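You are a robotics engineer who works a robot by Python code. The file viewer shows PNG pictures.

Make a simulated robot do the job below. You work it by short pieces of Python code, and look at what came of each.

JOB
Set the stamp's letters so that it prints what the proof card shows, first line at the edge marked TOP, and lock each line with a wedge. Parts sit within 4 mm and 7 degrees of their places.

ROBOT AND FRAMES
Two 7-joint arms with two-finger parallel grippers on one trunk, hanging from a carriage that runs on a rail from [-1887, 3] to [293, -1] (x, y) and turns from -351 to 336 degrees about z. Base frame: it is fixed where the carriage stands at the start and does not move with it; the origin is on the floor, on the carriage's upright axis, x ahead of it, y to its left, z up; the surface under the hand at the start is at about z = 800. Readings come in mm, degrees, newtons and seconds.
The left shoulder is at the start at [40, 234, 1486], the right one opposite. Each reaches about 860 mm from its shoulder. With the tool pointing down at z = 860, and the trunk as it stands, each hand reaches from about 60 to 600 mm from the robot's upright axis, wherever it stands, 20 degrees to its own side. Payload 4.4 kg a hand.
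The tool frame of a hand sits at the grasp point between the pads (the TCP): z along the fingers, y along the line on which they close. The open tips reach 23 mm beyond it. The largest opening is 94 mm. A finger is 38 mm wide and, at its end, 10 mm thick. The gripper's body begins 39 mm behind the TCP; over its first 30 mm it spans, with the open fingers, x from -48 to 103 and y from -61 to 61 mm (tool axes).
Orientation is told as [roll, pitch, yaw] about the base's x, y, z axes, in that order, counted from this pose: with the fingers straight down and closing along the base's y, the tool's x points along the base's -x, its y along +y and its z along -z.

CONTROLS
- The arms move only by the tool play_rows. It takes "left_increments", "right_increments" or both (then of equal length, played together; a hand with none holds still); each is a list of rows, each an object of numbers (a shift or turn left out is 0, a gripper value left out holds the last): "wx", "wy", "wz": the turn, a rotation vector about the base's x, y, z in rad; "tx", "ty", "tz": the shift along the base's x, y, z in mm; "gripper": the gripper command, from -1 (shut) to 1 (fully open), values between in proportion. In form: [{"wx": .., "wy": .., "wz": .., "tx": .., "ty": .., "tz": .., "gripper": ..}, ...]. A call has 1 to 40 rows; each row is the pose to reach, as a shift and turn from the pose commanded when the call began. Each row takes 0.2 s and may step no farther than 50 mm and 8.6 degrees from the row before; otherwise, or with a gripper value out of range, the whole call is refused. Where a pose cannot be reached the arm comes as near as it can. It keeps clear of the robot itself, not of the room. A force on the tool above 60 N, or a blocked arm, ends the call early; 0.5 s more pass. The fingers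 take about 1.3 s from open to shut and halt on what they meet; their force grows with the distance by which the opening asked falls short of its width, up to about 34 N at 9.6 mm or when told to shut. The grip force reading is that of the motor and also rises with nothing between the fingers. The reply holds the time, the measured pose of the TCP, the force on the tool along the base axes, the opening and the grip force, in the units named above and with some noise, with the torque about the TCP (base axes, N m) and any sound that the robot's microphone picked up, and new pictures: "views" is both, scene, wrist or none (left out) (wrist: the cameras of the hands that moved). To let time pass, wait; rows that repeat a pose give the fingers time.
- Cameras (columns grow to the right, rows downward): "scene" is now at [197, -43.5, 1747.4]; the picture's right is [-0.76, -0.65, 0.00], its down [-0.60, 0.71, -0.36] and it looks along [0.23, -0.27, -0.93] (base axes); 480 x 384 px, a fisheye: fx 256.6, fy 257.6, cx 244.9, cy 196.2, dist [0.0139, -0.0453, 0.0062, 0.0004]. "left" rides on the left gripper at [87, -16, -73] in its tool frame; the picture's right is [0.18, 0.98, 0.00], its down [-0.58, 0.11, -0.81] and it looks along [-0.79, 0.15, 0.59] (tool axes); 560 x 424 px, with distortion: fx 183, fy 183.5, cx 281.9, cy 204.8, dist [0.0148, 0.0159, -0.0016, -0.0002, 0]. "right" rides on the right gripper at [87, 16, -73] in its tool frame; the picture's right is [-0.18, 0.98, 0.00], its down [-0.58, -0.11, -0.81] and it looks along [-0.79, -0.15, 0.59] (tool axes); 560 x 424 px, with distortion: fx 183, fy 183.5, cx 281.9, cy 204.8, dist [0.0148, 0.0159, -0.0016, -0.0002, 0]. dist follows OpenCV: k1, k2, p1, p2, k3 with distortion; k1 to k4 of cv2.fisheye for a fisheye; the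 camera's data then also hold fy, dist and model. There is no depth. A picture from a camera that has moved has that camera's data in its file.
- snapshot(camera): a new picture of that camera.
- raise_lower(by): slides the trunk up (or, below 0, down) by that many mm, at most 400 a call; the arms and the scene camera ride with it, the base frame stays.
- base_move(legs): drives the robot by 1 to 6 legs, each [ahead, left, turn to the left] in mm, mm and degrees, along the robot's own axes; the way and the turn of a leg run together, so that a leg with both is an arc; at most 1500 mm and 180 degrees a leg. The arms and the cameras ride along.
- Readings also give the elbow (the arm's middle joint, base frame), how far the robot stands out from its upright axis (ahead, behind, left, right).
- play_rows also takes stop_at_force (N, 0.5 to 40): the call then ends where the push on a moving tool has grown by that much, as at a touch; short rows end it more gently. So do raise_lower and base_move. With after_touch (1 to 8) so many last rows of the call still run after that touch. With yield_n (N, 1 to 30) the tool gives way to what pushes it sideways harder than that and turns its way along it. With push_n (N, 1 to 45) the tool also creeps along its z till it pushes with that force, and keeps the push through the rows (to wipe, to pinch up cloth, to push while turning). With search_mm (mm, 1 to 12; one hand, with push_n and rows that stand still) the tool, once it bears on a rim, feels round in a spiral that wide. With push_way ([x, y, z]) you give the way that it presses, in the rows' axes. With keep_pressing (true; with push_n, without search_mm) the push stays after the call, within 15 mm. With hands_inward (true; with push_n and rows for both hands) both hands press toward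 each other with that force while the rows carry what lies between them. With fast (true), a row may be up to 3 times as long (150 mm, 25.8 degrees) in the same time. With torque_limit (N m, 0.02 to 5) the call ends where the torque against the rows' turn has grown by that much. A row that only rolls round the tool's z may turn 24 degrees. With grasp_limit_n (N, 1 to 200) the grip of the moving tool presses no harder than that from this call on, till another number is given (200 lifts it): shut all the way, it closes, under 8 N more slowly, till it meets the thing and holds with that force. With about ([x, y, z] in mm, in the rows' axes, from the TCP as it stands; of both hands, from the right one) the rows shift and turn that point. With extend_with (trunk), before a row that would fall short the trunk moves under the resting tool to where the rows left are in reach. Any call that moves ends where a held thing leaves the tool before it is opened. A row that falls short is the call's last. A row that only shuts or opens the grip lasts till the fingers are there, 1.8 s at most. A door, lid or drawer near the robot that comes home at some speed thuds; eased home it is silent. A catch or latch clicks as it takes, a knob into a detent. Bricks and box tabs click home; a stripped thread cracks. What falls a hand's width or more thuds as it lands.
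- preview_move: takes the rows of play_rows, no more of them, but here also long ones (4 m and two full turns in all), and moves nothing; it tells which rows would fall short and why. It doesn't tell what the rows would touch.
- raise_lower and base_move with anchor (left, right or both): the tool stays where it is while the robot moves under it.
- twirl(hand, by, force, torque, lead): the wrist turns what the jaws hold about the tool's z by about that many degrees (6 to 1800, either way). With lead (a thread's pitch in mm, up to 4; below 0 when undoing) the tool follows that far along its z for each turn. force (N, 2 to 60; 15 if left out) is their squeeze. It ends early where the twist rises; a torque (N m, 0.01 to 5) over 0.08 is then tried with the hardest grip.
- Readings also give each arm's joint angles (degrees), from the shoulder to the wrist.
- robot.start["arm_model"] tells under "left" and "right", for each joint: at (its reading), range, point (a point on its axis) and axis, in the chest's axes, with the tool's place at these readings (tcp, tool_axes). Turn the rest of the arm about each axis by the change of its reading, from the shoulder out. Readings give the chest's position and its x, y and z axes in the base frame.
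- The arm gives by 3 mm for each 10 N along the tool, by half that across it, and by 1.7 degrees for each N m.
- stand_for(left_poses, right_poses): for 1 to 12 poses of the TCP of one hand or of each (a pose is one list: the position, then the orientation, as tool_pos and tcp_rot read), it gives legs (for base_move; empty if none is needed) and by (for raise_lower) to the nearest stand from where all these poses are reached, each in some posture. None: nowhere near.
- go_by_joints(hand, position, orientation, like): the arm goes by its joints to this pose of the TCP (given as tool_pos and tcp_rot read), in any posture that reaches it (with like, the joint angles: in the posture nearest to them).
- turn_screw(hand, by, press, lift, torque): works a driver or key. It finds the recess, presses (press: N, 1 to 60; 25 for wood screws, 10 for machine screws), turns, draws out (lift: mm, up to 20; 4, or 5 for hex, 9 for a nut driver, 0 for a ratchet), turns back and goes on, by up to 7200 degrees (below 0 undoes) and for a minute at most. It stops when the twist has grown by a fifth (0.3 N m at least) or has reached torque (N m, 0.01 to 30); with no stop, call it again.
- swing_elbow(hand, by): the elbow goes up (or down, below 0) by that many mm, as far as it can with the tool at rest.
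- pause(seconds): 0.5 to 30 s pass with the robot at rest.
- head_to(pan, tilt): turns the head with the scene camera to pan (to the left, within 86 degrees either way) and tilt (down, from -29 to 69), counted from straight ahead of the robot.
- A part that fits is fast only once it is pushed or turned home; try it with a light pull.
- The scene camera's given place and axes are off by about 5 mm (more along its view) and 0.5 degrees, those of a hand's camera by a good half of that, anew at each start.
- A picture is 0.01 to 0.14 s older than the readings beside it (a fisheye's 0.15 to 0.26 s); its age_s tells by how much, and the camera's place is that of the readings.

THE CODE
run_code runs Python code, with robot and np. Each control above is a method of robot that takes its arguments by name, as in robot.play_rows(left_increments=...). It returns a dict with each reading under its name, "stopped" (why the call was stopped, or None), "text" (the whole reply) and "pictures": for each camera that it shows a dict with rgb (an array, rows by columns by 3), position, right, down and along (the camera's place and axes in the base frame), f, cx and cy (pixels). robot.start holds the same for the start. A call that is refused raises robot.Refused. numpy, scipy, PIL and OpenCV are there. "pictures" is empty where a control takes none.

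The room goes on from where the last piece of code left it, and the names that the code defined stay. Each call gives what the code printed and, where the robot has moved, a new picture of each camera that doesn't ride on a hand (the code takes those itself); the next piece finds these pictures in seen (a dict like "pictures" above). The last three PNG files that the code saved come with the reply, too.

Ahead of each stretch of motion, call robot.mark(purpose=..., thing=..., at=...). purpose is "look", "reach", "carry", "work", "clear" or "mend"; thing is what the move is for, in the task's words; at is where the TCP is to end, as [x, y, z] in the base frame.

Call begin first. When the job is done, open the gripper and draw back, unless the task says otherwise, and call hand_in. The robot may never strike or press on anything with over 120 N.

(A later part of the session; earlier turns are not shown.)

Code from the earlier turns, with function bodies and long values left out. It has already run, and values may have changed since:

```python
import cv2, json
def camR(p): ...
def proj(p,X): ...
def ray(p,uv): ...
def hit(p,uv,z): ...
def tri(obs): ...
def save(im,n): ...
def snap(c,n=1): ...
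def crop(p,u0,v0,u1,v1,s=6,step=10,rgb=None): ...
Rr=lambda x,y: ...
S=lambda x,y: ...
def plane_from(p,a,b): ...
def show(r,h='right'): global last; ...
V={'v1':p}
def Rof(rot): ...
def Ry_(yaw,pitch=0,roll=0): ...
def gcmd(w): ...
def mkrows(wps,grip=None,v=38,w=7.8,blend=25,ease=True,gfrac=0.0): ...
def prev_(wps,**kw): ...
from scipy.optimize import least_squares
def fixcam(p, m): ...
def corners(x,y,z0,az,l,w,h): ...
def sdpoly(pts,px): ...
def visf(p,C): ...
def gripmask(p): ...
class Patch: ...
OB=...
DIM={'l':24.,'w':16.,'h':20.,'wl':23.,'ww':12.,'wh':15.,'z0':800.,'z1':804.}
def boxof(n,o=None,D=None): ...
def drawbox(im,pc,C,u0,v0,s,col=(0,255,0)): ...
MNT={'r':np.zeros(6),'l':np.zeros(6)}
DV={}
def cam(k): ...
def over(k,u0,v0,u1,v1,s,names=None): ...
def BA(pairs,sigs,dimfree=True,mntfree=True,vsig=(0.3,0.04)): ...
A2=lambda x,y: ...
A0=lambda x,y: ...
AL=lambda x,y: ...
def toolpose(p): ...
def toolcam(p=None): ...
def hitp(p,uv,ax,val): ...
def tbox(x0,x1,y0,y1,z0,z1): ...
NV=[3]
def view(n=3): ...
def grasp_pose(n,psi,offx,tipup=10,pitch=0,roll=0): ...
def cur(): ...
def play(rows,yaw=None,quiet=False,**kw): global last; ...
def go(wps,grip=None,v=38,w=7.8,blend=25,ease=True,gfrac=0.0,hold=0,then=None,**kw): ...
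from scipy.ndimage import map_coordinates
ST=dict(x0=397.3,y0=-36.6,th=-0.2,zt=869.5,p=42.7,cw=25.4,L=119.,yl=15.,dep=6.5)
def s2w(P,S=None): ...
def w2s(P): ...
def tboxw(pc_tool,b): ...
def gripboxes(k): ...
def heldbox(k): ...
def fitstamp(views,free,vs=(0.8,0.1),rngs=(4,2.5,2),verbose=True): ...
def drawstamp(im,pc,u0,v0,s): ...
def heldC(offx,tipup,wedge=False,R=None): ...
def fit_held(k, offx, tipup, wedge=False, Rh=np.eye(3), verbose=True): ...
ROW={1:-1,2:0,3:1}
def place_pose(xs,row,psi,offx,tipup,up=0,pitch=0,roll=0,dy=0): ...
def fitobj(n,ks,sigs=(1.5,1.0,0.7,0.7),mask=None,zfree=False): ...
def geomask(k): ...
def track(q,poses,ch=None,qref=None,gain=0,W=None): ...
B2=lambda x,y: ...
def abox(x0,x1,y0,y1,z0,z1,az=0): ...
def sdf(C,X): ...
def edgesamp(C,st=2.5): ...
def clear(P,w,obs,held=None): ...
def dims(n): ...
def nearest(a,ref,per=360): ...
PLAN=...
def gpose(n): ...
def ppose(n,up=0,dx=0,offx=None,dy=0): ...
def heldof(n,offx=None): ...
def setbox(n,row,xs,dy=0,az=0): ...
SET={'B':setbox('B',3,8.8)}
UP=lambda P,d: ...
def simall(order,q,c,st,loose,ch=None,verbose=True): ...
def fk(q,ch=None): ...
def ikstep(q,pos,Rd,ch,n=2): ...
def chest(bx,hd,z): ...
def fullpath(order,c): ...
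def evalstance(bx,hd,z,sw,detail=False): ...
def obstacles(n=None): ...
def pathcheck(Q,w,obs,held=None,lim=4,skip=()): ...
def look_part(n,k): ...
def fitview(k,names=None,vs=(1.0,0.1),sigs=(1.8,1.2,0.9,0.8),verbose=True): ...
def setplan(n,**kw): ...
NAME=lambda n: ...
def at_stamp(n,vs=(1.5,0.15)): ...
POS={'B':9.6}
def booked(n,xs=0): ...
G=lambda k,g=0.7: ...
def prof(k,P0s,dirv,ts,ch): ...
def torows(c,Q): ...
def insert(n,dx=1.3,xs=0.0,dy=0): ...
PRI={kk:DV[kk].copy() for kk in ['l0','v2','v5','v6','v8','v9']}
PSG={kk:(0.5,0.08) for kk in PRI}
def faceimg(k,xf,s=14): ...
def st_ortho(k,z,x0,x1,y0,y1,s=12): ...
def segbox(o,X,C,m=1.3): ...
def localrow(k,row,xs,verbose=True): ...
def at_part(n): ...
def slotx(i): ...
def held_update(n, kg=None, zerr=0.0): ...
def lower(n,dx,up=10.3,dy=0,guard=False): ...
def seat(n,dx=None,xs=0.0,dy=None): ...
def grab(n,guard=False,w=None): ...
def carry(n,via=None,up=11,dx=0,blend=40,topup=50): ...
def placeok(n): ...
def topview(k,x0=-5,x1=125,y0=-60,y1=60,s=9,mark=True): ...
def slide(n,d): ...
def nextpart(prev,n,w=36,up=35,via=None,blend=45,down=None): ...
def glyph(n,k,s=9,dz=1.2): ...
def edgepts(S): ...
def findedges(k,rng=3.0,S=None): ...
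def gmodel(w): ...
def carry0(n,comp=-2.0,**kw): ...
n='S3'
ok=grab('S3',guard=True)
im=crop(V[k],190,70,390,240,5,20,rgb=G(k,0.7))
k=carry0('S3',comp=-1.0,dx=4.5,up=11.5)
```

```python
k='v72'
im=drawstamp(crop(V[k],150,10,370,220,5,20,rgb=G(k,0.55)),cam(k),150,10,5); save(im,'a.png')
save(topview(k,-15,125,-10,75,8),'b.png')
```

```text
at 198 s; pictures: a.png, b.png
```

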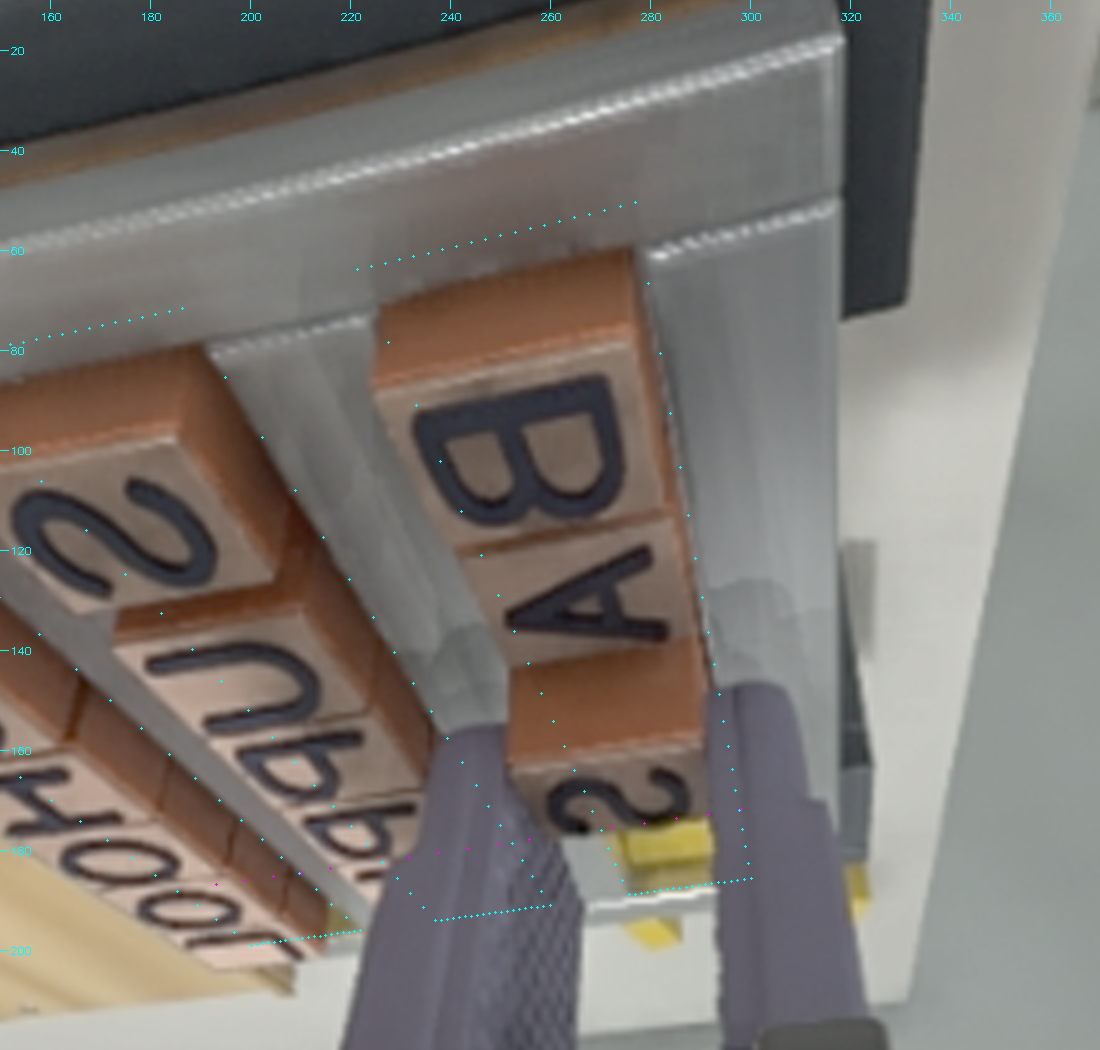

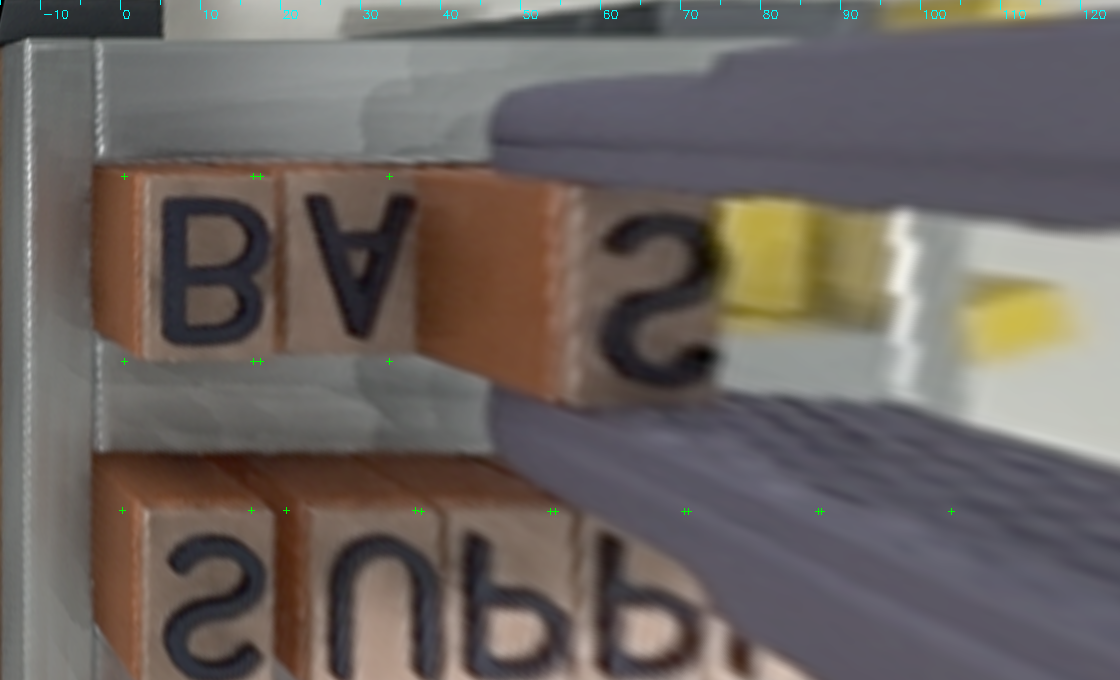

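```python
k='v72'
DV[k]=np.array([-1.3,0,0,0,0,0.]); fitstamp([k],[],vs=(1.5,0.15),rngs=(3,2,2))
im=drawstamp(crop(V[k],150,10,370,220,5,20,rgb=G(k,0.55)),cam(k),150,10,5); save(im,'a.png')
save(topview(k,-15,125,-10,75,8),'b.png'); print((cur()-ppose('S3')).round(2))
```

```text
v72 n [12  0  6  0  3  0 28] mad 0.14 DV [ 0.82 -0.22  1.19  0.03 -0.11  0.09]
[ 5.02 -1.16 11.27  0.2   0.16  0.16]
at 198 s; pictures: a.png, b.png
```

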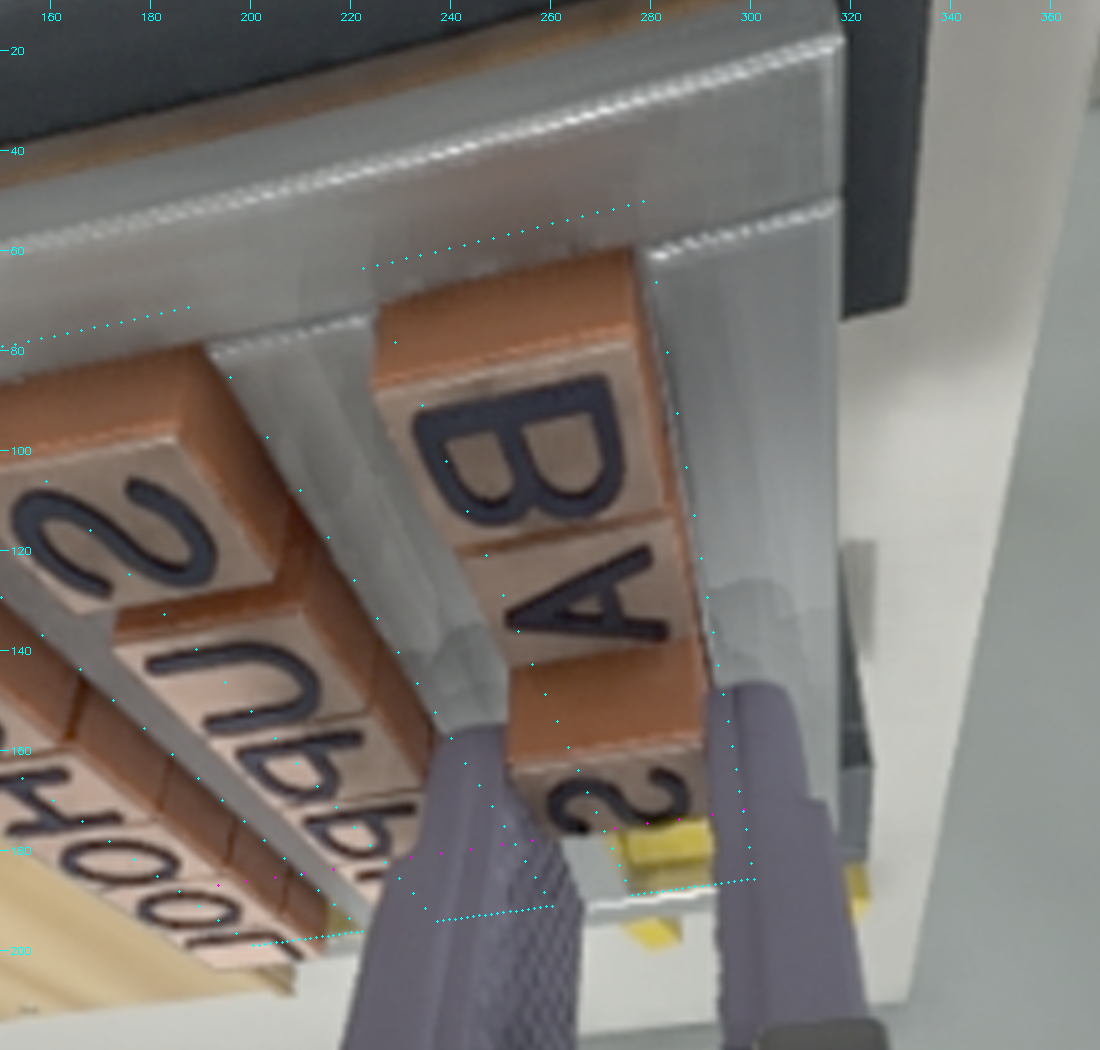

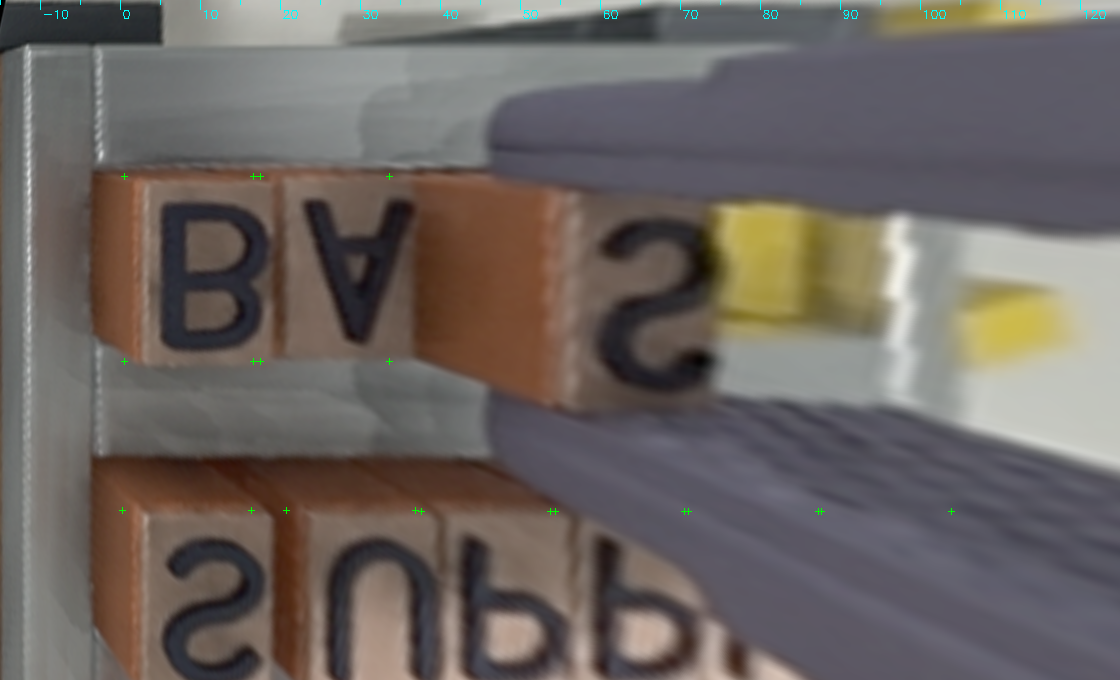

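```python
k='v72'; DV[k]=np.zeros(6); c=cam(k)
g=V[k]['rgb'].astype(float).mean(2)
def peak(u,v0,r=4):
    col=g[v0-r:v0+r+1,u-1:u+2].mean(1); j=col.argmax(); j=min(max(j,1),len(col)-2); d=(col[j-1]-col[j+1])/(2*(col[j-1]-2*col[j]+col[j+1])); return v0-r+j+d
for u,v in [(170,55),(200,49),(240,40),(280,30),(310,21),(200,79),(215,76),(290,58),(308,53)]:
    print(u,round(peak(u,v),1),w2s(hit(c,[u,peak(u,v)],ST['zt'])).round(2))
print((cur()-ppose('S3')).round(2))
```

```text
170 56.8 [[-6.91  8.1   0.  ]]
200 49.9 [[-6.96 21.73  0.  ]]
240 40.0 [[-7.05 39.16  0.  ]]
280 29.3 [[-7.17 55.61  0.  ]]
310 21.0 [[-7.18 67.21  0.  ]]
200 79.3 [[ 3.34 15.05  0.  ]]
215 76.0 [[ 3.31 22.63  0.  ]]
290 58.8 [[ 3.28 58.17  0.  ]]
308 53.9 [[ 3.09 66.1   0.  ]]
[ 3.95 -1.61 11.97  0.35  0.14  0.12]
at 198 s; pictures: none, as the robot has not moved
```

```python
def hl(k,x0,ys,rng=3.0):
    c=cam(k); g=cv2.GaussianBlur(V[k]['rgb'].astype(np.float32).mean(2),(0,0),0.5); out=[]
    xs=np.arange(x0-rng,x0+rng+.01,0.1)
    for y in ys:
        pr=0
        for dy in (-1.5,-0.5,0.5,1.5):
            uv=proj(c,s2w(np.c_[xs,np.full_like(xs,y+dy),np.zeros_like(xs)])); pr=pr+map_coordinates(g,[uv[:,1],uv[:,0]],order=3)/4
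        j=pr.argmax(); con=pr[j]-max(pr[max(j-12,0)],pr[min(j+12,len(pr)-1)])
        if 3<j<len(xs)-4 and con>8: out.append((y,round(xs[j],2),round(float(con))))
    return out
for k in ['v53','v57','v58','v59','v62','v64','v67','v68','v69']:
    a=hl(k,-9.6,np.arange(-65,66,10)); b=hl(k,0.5,[-66,-60,-24,-18,18,24,60,66])
    print(k,w2s(cam(k)['position']).round(0),'outer',np.median([x[1] for x in a]).round(2) if a else None,len(a),'inner',np.median([x[1] for x in b]).round(2) if b else None,len(b))
print(w2s(cam('v72')['position']).round(1))
```

```text
v53 [-80.  21. 108.] outer -9.2 11 inner 1.2 1
v57 [-91.  21. 120.] outer -9.2 8 inner None 0
v58 [-91.  20. 107.] outer -9.25 8 inner 1.4 2
v59 [-91.  19.  96.] outer -9.15 8 inner 1.45 2
v62 [-79. -23. 107.] outer -9.2 14 inner 1.0 4
v64 [-70. -24.  97.] outer -9.4 14 inner 0.9 6
v67 [-92. -24. 120.] outer -9.1 11 inner 1.25 4
v68 [-88. -23. 107.] outer -9.2 12 inner 1.1 3
v69 [-90. -23.  97.] outer -9.2 11 inner 1.15 2
[-46.6  58.3  92. ]
at 198 s; pictures: none, as the robot has not moved
```

```python
_fitstamp0=fitstamp
def hlpts(k,rng):
    c=cam(k); cs=w2s(c['position']); P=[];U=[]
    if cs[0]>-12: return np.zeros((0,3)),np.zeros((0,2)),np.zeros((0,2))
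    for x0,ys in ((-9.2,np.arange(-66,67,6)),(1.15,[-66,-60,-24,-18,18,24,60,66])):
        for y,x,con in hl(k,x0,ys,rng):
            Pw=s2w(np.array([[x0,y,0.]])); ok=True
            for C in gripboxes(k)+heldbox(k)+list(V[k].get('set',{}).values()): ok&=not segbox(c['position'],Pw,C,1.5)[0]
            uv=proj(c,s2w(np.array([[x,y,0.],[x,y+0.5,0.]])))
            if ok and 5<uv[0,0]<555 and 5<uv[0,1]<419: P.append(Pw[0]); U.append(uv)
    if not P: return np.zeros((0,3)),np.zeros((0,2)),np.zeros((0,2))
    U=np.array(U); t=U[:,1]-U[:,0]; n=np.c_[t[:,1],-t[:,0]]; n/=np.linalg.norm(n,axis=1,keepdims=True); return np.array(P),U[:,0],n
def fitstamp(views,free,vs=(0.8,0.1),rngs=(4,2.5,2),verbose=True):
    k=views[0]
    if free or len(views)>1 or w2s(cam(k)['position'])[0]>-12: return _fitstamp0(views,free,vs,rngs,verbose)
    P,_,T,_=edgepts(ST)
    for it,rng in enumerate((0,)+tuple(rngs)):
        Ph,uh,nh=hlpts(k,4.5 if it==0 else 2)
        i,uv,n=findedges(k,max(rng,2)); keep=(T[i]!=6)|(len(Ph)<4)
        if it==0: keep&=False
        PP=np.r_[P[i][keep],Ph]; uv=np.r_[uv[keep],uh]; n=np.r_[n[keep],nh]
        def f(d):
            pc=fixcam(fixcam(V[k],MNT['r']),d); e=np.sum((proj(pc,PP)-uv)*n,1)/0.6 if len(PP) else np.zeros(0)
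            return np.r_[e/np.sqrt(np.sqrt(1+e*e)),(d-PRI.get(k,np.zeros(6)))/np.repeat(PSG.get(k,vs),3)]
        DV[k]=least_squares(f,DV.get(k,np.zeros(6))).x
    if verbose: print(k,'n',np.bincount(T[i][keep],minlength=4),'hl',len(Ph),'mad',np.median(np.abs(np.sum((proj(cam(k),PP)-uv)*n,1))).round(2),'DV',DV[k].round(2))
for k in ('v68','v69'):
    o=DV[k].copy(); DV[k]=np.zeros(6); fitstamp([k],[],vs=(1.5,0.15),rngs=(4,2.5,2)); print('   was',o.round(2)); DV[k]=o
k='v72'; DV[k]=np.zeros(6); fitstamp([k],[],vs=(1.5,0.15),rngs=(4,2.5,2))
im=drawstamp(crop(V[k],150,10,370,220,5,20,rgb=G(k,0.55)),cam(k),150,10,5); save(im,'a.png')
save(topview(k,-15,125,-10,75,8),'b.png'); print((cur()-ppose('S3')).round(2))
```

```text
v68 n [60 10  0  0  2  2] hl 21 mad 0.09 DV [ 1.29 -0.52 -1.77 -0.01  0.05 -0.11]
   was [ 1.26 -0.5  -1.8  -0.01  0.05 -0.13]
v69 n [42  0  0  0  0  3] hl 19 mad 0.04 DV [ 0.93 -0.91 -0.3   0.    0.07 -0.15]
   was [ 0.84 -0.83 -0.38  0.02  0.08 -0.17]
v72 n [13  0  6  0  3 10] hl 23 mad 0.29 DV [ 0.73 -0.68 -2.68 -0.12  0.02  0.05]
[ 1.5  -0.41 12.67  0.33  0.01  0.15]
at 198 s; pictures: a.png, b.png
```

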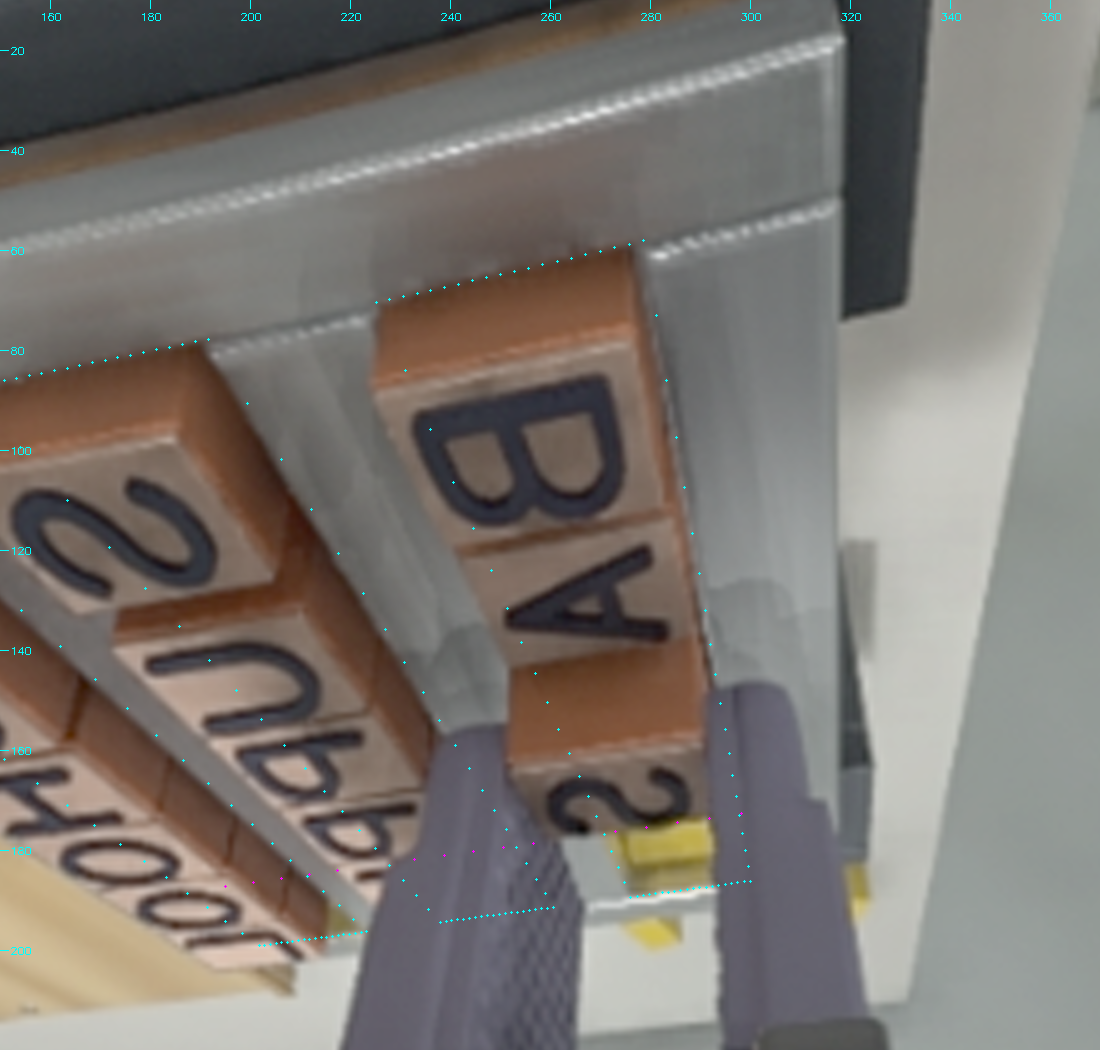

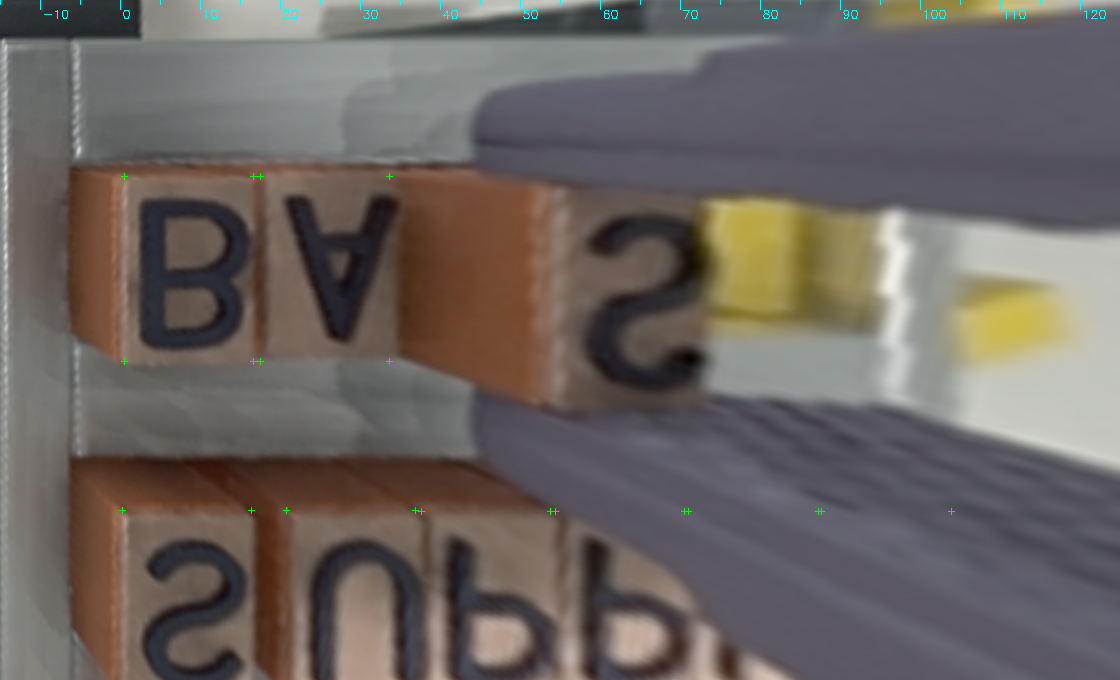

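```python
POS['A']=26.4; SET['A']=setbox('A',3,26.4,0.3)
ok=seat('S3',dx=1.8,xs=0.1); print(ok,last['stopped'])
k='v%d'%(NV[0]-1); save(topview(k,-15,125,-10,75,8),'b.png')
```

```text
NOTE ["stopped in row 8 (right hand): the force on the tool changed by as much as was asked; the commanded pose now lies on the row's line, as far along as the tool got"]
   rows 8 F [0.4, 0.7, -0.8] w 23.1
v73 n [20  0  6  0  0  9] hl 22 mad 0.2 DV [ 0.09 -1.48 -3.38 -0.09  0.09 -0.07]
   seat error [ 0.45  0.14 -0.33 -0.13  0.08  0.13]
True stopped in row 8 (right hand): the force on the tool changed by as much as was asked; the commanded pose now lies on the row's line, as far along as the tool got
at 200 s; pictures: scene, c.png, b.png
```

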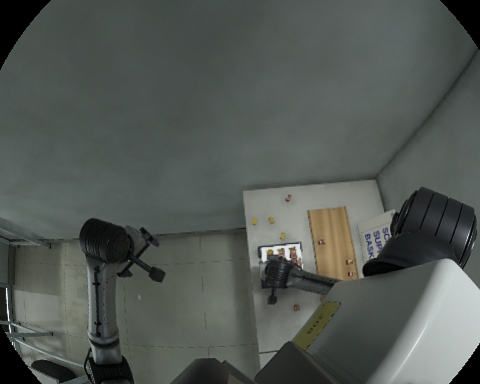

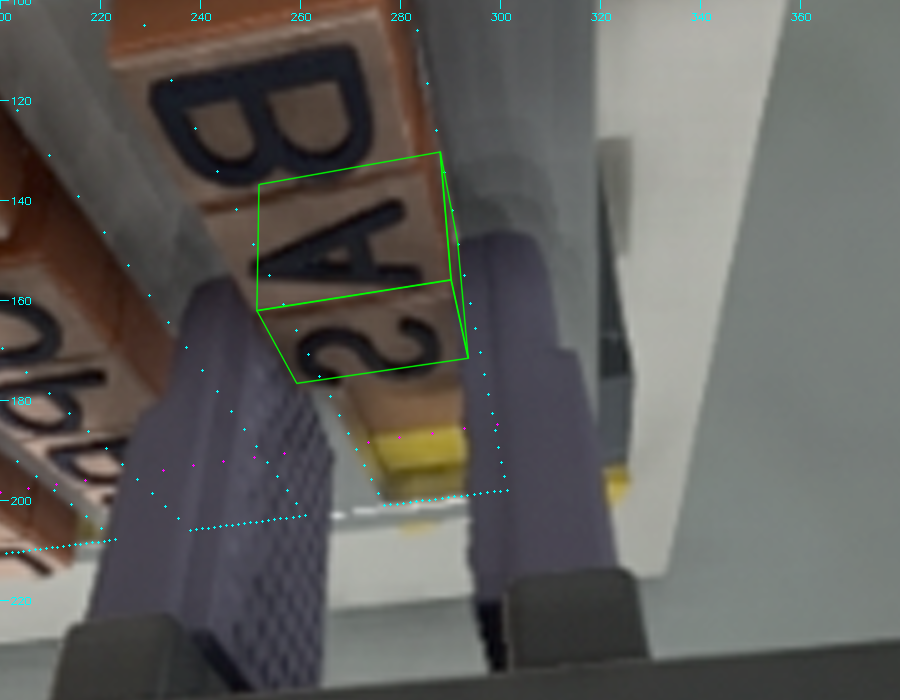

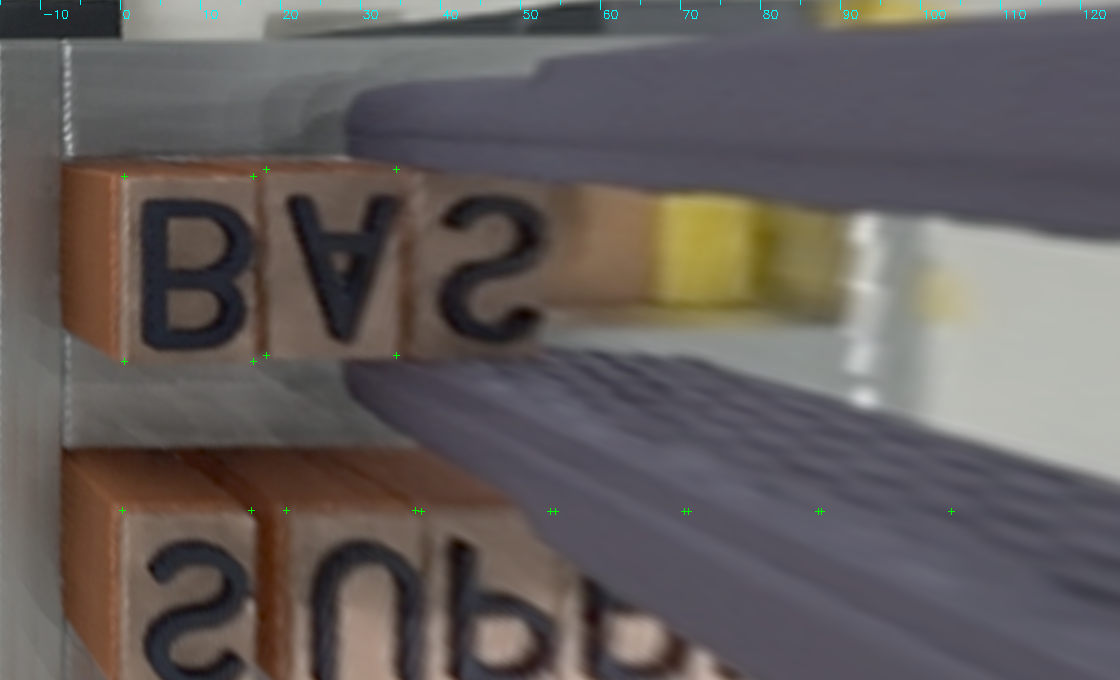

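```python
setplan('K',tu=11.8)
k=nextpart('S3','K',w=36,down=0)
```

```text
booked S3 43.01 slot 42.5 dy 0.21
   path: rows 16 clear (np.float64(3.9), 'f+0', 'A', [450.0, 7.0, 904.0, -0.0, -13.0, 0.0]) elbow ymin -353 xmax 380 j2 margin 27
t 205.3 stop None | pos [292.9, -64.8, 865.3] rot [0.0, 0.2, 88.9] F [-0.1, 0.5, -0.6] w 35.8 g 0.1
   q [-27.3, 22.2, -54.6, 95.8, -11.5, -63.2, 17.6] elbow [379.1, -327.1, 1201.2] out [495.0, 186.0, 406.0, 432.0] []
v74 DV [-0.28  1.36  0.57 -0.04 -0.03 -0.01] {'K': [-0.5, -1.0, 0.0]}
   raw z 865.52 cur [291.57 -66.67 866.34  88.85   0.09  -0.07] grasp [290.55 -64.8  833.54  89.09   0.     0.  ] 
   clear [(9.0, 'f+0', 'table'), (9.0, 'f-0', 'table')]
at 205 s; pictures: scene, a.png
```

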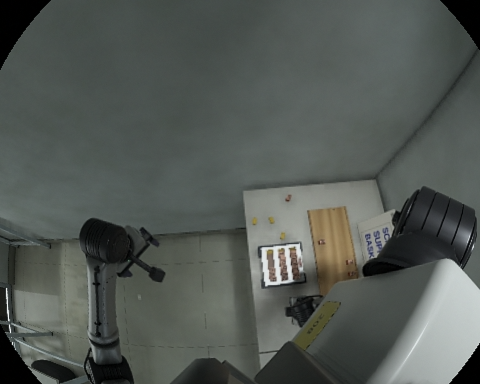

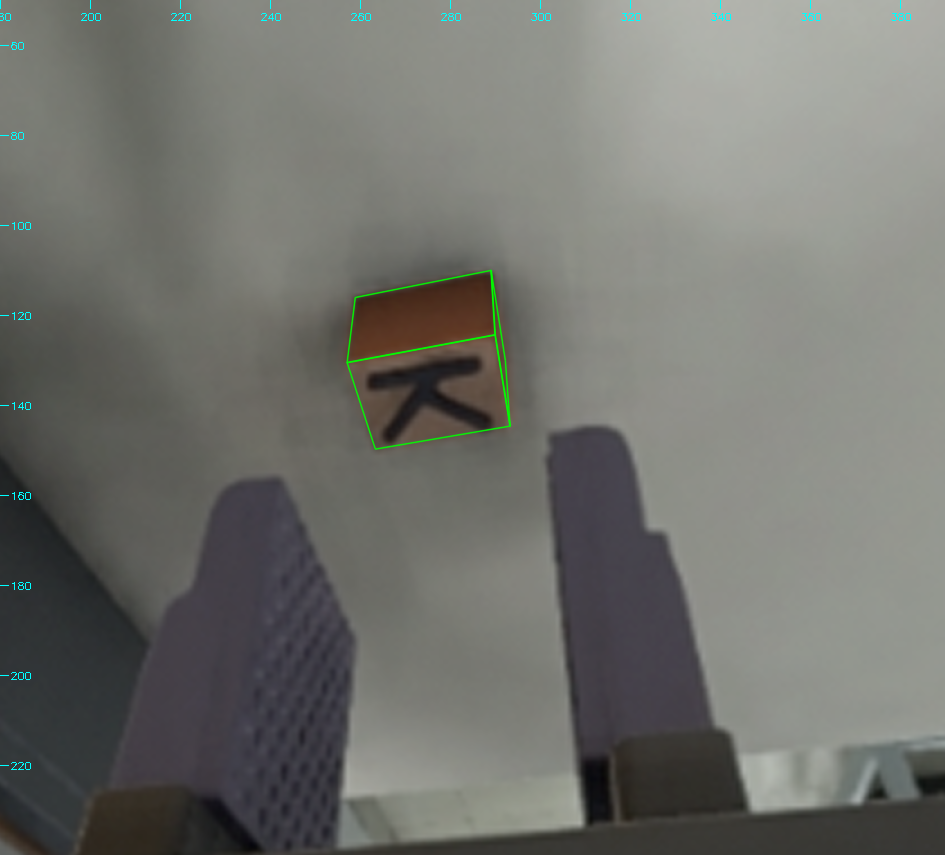

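```python
POS['S3']=43.6; SET['S3']=setbox('S3',3,43.6,0.2)
if grab('K'):
    k=carry('K',dx=5.0,up=11.5); print((cur()-ppose('K')).round(2),placeok('K'))
    save(topview(k,-15,125,-10,75,8),'c.png')
```

```text
grasped w 23.2 g 20.7 at [-0.57  1.43  0.35  0.15  0.11  0.13] ze 0.22
   in hand offx 14.11 (plan 13.20) tu 12.02
   path: rows 18 clear (np.float64(4.2), 'held', 'frame', [478.0, 7.0, 909.0, -0.0, 0.0, 0.0]) elbow ymin -347 xmax 379 j4 margin 30
t 210.9 stop None | pos [478.6, 8.3, 909.4] rot [-0.2, -0.3, -0.4] F [-0.4, -0.9, -0.1] w 22.8 g 20.1
   q [-25.7, 6.9, -15.1, 102.8, -0.8, -76.4, 61.4] elbow [327.8, -261.6, 1174.3] out [495.0, 166.0, 406.0, 333.0] []
v76 n [12  0 13  0 10  4] mad 0.23 DV [ 2.14  1.05 -3.42 -0.08 -0.11 -0.04]
held {'bot': [0.97, 0.33], 'top': [0.92, 0.26], 'left': [-0.24, 0.31]}
   cur [477.42   9.6  912.27  -0.48  -0.2   -0.39] place [472.76   7.07 897.67  -0.19   0.     0.  ]
[ 4.66  2.53 14.61 -0.29 -0.2  -0.39] False
at 211 s; pictures: scene, b.png, c.png
```

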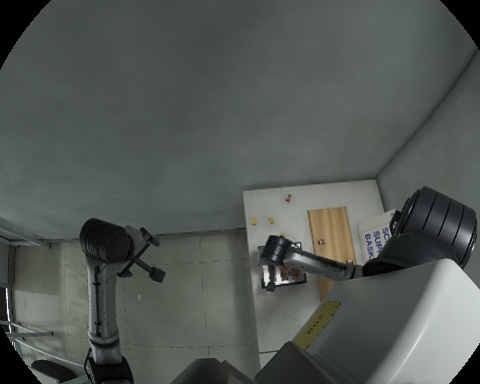

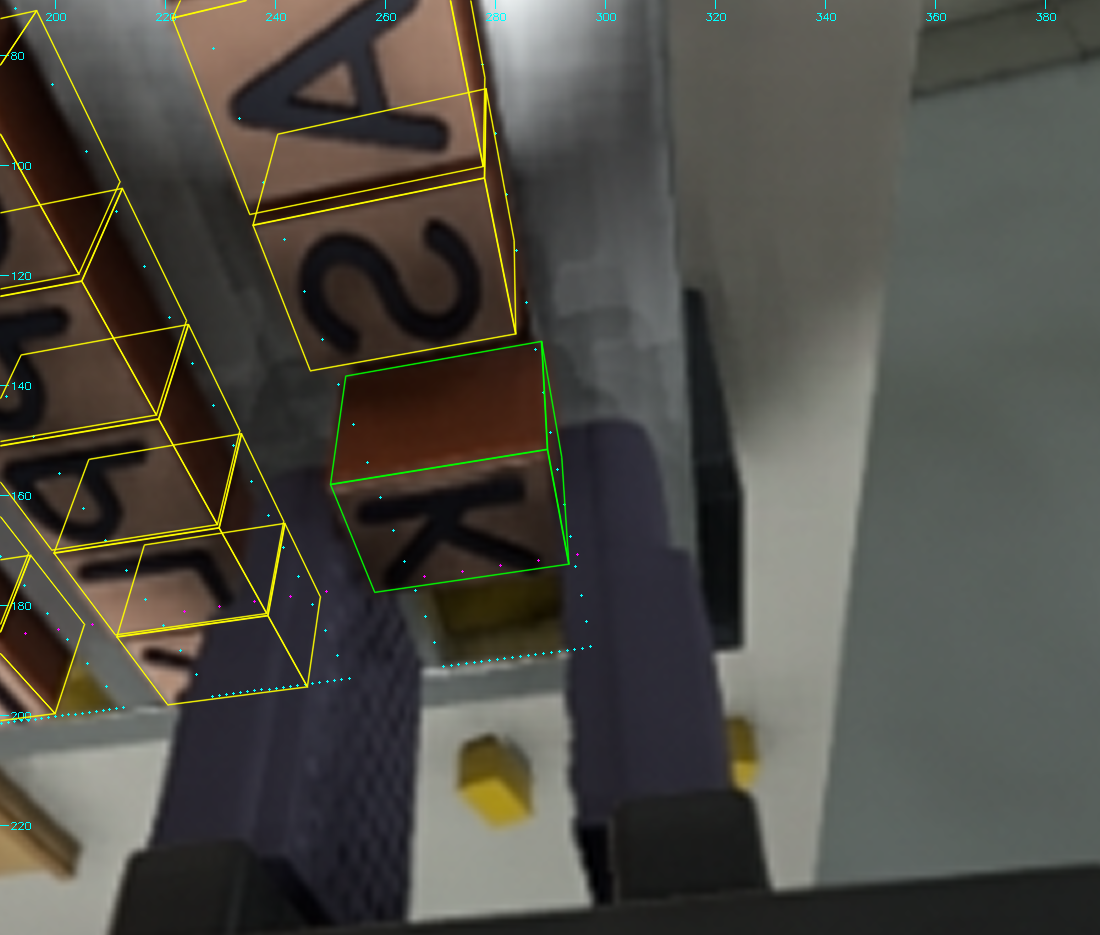

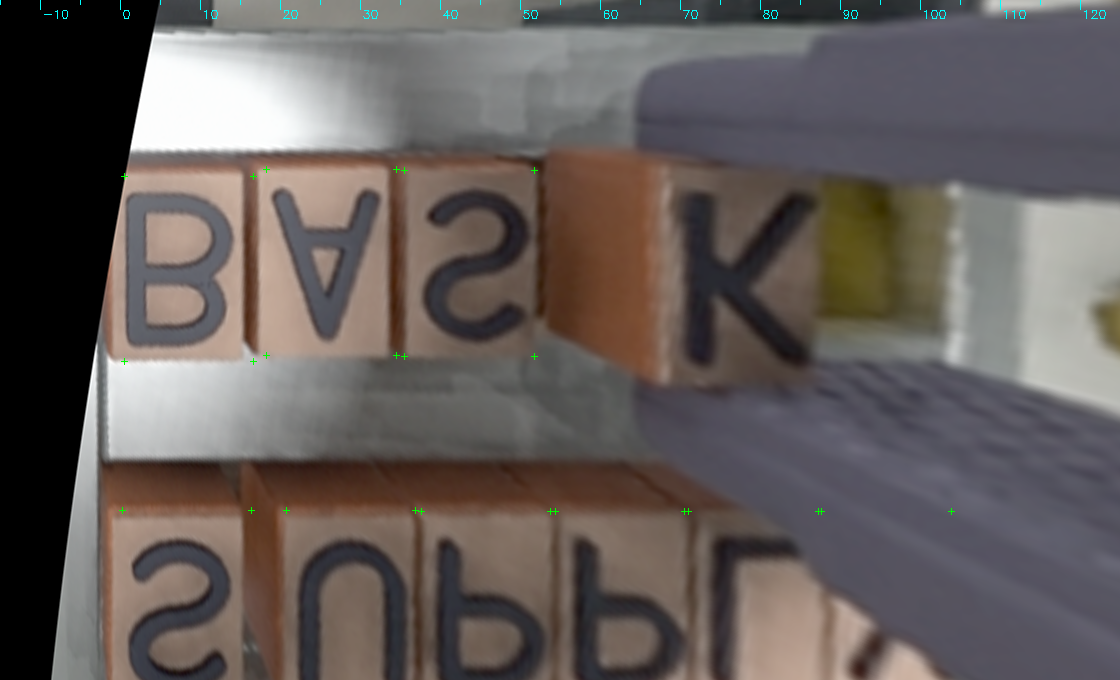

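```python
def rect(k,x0,x1,y0,y1,s=6):
    z=DIM['h']-ST['dep']; X,Y=np.meshgrid(np.arange(x0,x1,1/s),np.arange(y0,y1,1/s))
    uv=np.nan_to_num(proj(cam(k),s2w(np.stack([X,Y,np.full_like(X,z)],-1))),nan=-9).astype(np.float32)
    a=np.log(V[k]['rgb'][...,0].astype(np.float32)+8); return cv2.remap(a,uv[...,0],uv[...,1],cv2.INTER_CUBIC,borderMode=cv2.BORDER_REPLICATE)
def glyphoff(k,ref,n,s=6,R=4):
    x=POS[n]; y=ROW[ROWOF[n]]*ST['p']
    A=rect(ref,x-7.6,x+7.6,y-11,y+11,s); B=rect(k,x-7.6-R,x+7.6+R,y-11-R,y+11+R,s)
    m=cv2.matchTemplate(B,A,cv2.TM_CCOEFF_NORMED); j,i=np.unravel_index(m.argmax(),m.shape)
    return np.array([i/s-R,j/s-R]),float(m.max())
ROWOF={n:PLAN[n][0] for n in PLAN}; ROWOF['B']=3
def fitletters(k,ref,names,vs=(1.5,0.15),edges=True):
    z=DIM['h']-ST['dep']
    for it in range(3):
        P=[];U=[];log=[]
        for n in names:
            d,q=glyphoff(k,ref,n); log.append((n,d.round(1).tolist(),round(q,2)))
            if q>0.75:
                p=np.array([POS[n],ROW[ROWOF[n]]*ST['p'],z]); P.append(s2w(p)); U.append(proj(cam(k),s2w(p+np.r_[d,0])[None])[0])
        P=np.array(P);U=np.array(U); PE,_,T,_=edgepts(ST); i,uv,nn=findedges(k,2); keep=(T[i]!=6)&(it>0)&edges; PE=PE[i][keep]; uv=uv[keep]; nn=nn[keep]
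        def f(d):
            pc=fixcam(fixcam(V[k],MNT['r']),d); e=np.r_[(proj(pc,P)-U).ravel()/0.35,np.sum((proj(pc,PE)-uv)*nn,1)/1.0 if len(PE) else []]
            return np.r_[e/np.sqrt(np.sqrt(1+e*e)),d/np.repeat(vs,3)]
        DV[k]=least_squares(f,DV[k]).x
        if it in (0,2): print('  ',log,'DV',DV[k].round(2))
k='v76'
fitletters(k,'v73',['B','A','S2','U','P2'])
print((cur()-ppose('K')).round(2))
save(topview(k,-15,125,-10,75,8),'c.png')
im=drawstamp(crop(V[k],150,10,370,220,5,20,rgb=G(k,0.55)),cam(k),150,10,5); save(im,'a.png')
```

```text
[('B', [-2.2, 0.5], 0.94), ('A', [-1.7, 0.3], 0.92), ('S2', [-2.0, 0.0], 0.93), ('U', [-1.7, -0.2], 0.89), ('P2', [-1.5, -0.3], 0.79)] DV [ 1.62  1.47 -0.71  0.   -0.01  0.01]
   [('B', [-0.2, 0.0], 0.93), ('A', [0.0, -0.2], 0.92), ('S2', [0.0, 0.2], 0.93), ('U', [0.0, 0.0], 0.89), ('P2', [0.0, -0.2], 0.79)] DV [ 1.61  1.26 -0.29  0.   -0.09 -0.  ]
[ 7.07  1.57 12.81 -0.3  -0.13 -0.33]
at 211 s; pictures: c.png, a.png
```

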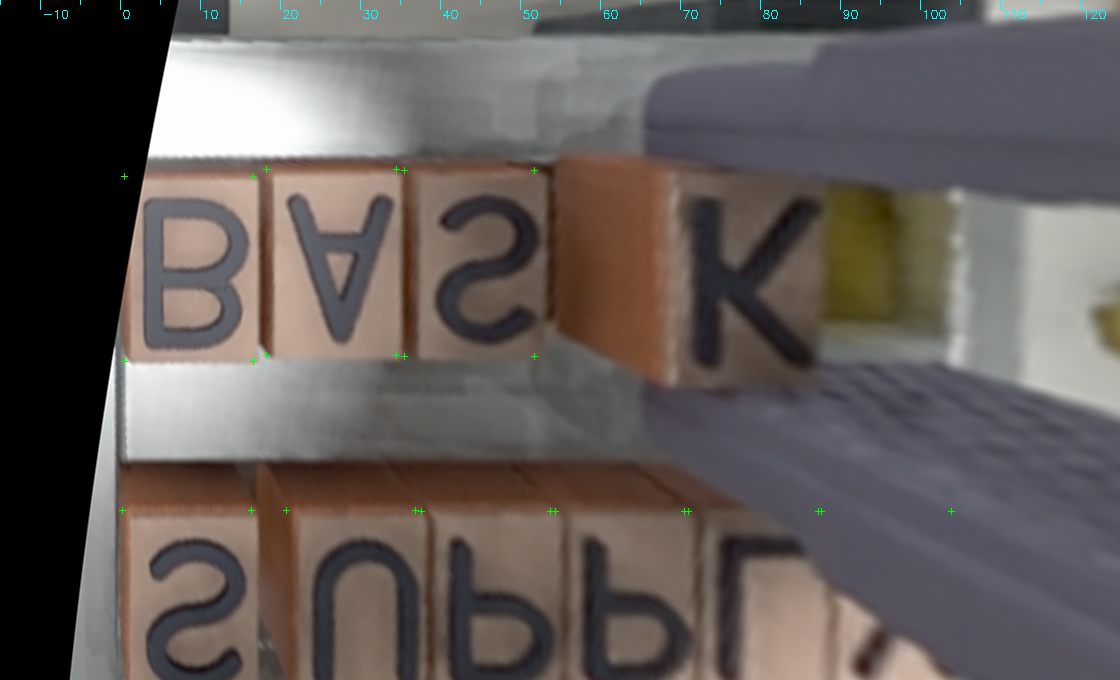

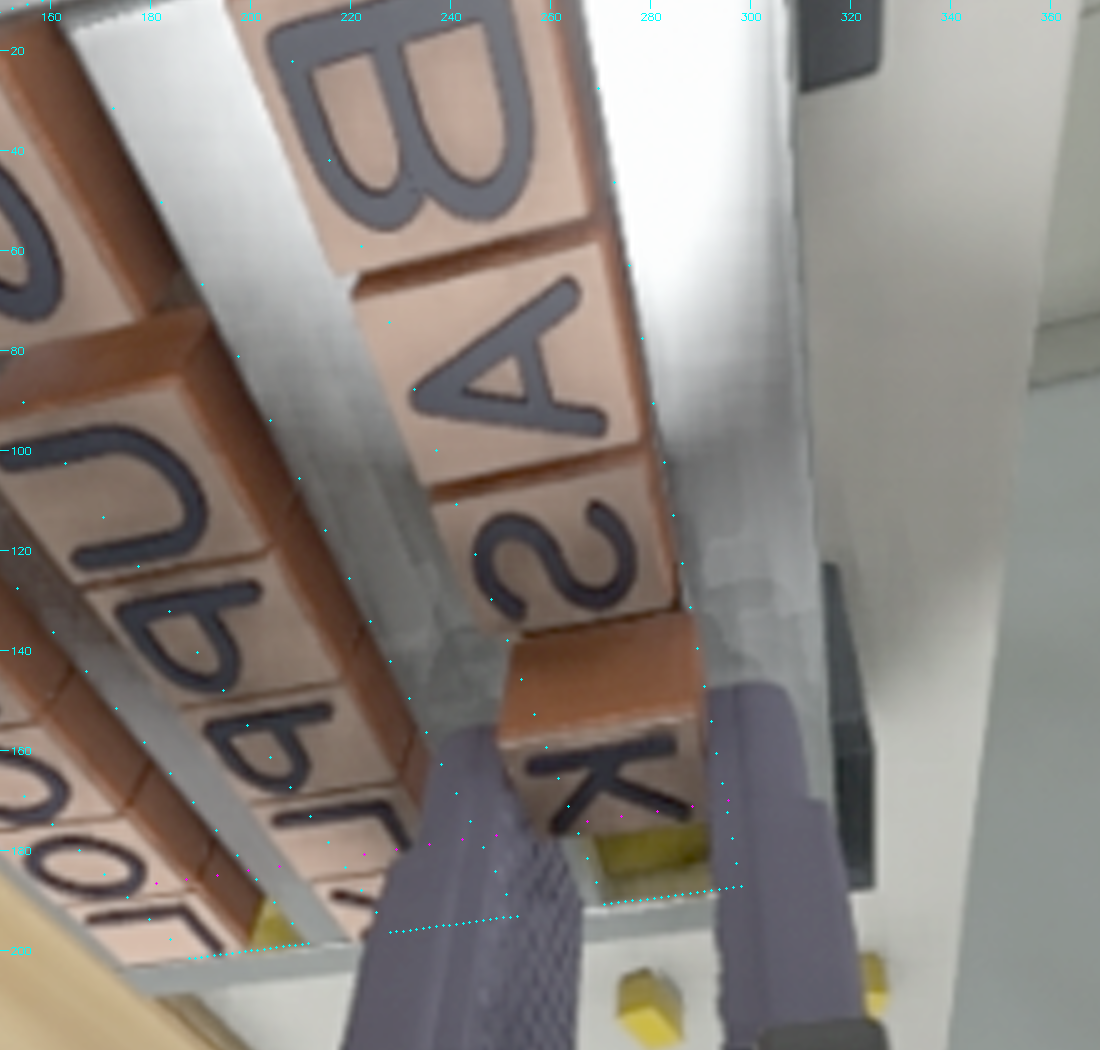

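```python
setplan('K',offx=15.0)
POS['S3']=44.6; SET['S3']=setbox('S3',3,44.6,0.2); POS['A']=26.7; SET['A']=setbox('A',3,26.7,0.2)
ok=seat('K',dx=4.0,xs=0.0); print(ok,last['stopped'])
k='v%d'%(NV[0]-1); fitletters(k,'v76',['B','S2','U','P2','P1']); print((cur()-ppose('K')).round(2)); save(topview(k,-15,125,-10,75,8),'b.png')
```

```text
NOTE ["stopped in row 8 (right hand): the force on the tool changed by as much as was asked; the commanded pose now lies on the row's line, as far along as the tool got"]
   rows 8 F [-0.2, 0.3, 0.1] w 22.8
v77 n [ 9  0 11  0  2  7] hl 8 mad 0.25 DV [ 1.03  0.49 -2.74  0.01 -0.02  0.09]
   seat error [-0.93  0.26 -0.18  0.27 -0.24  0.34]
True stopped in row 8 (right hand): the force on the tool changed by as much as was asked; the commanded pose now lies on the row's line, as far along as the tool got
   [('B', [-0.7, 0.7], 0.99), ('S2', [-0.7, 0.3], 0.99), ('U', [-0.5, 0.5], 0.99), ('P2', [-0.3, 0.5], 0.97), ('P1', [-0.2, 0.5], 0.97)] DV [ 0.37  0.4  -1.45 -0.02 -0.08  0.04]
   [('B', [0.0, 0.0], 0.99), ('S2', [0.0, 0.0], 0.99), ('U', [0.0, 0.0], 0.99), ('P2', [0.0, 0.2], 0.97), ('P1', [0.0, 0.2], 0.97)] DV [ 0.31  0.53 -1.58  0.02 -0.    0.06]
[-0.12 -0.57 -0.86  0.31 -0.23  0.34]
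at 213 s; pictures: scene, c.png, b.png
```

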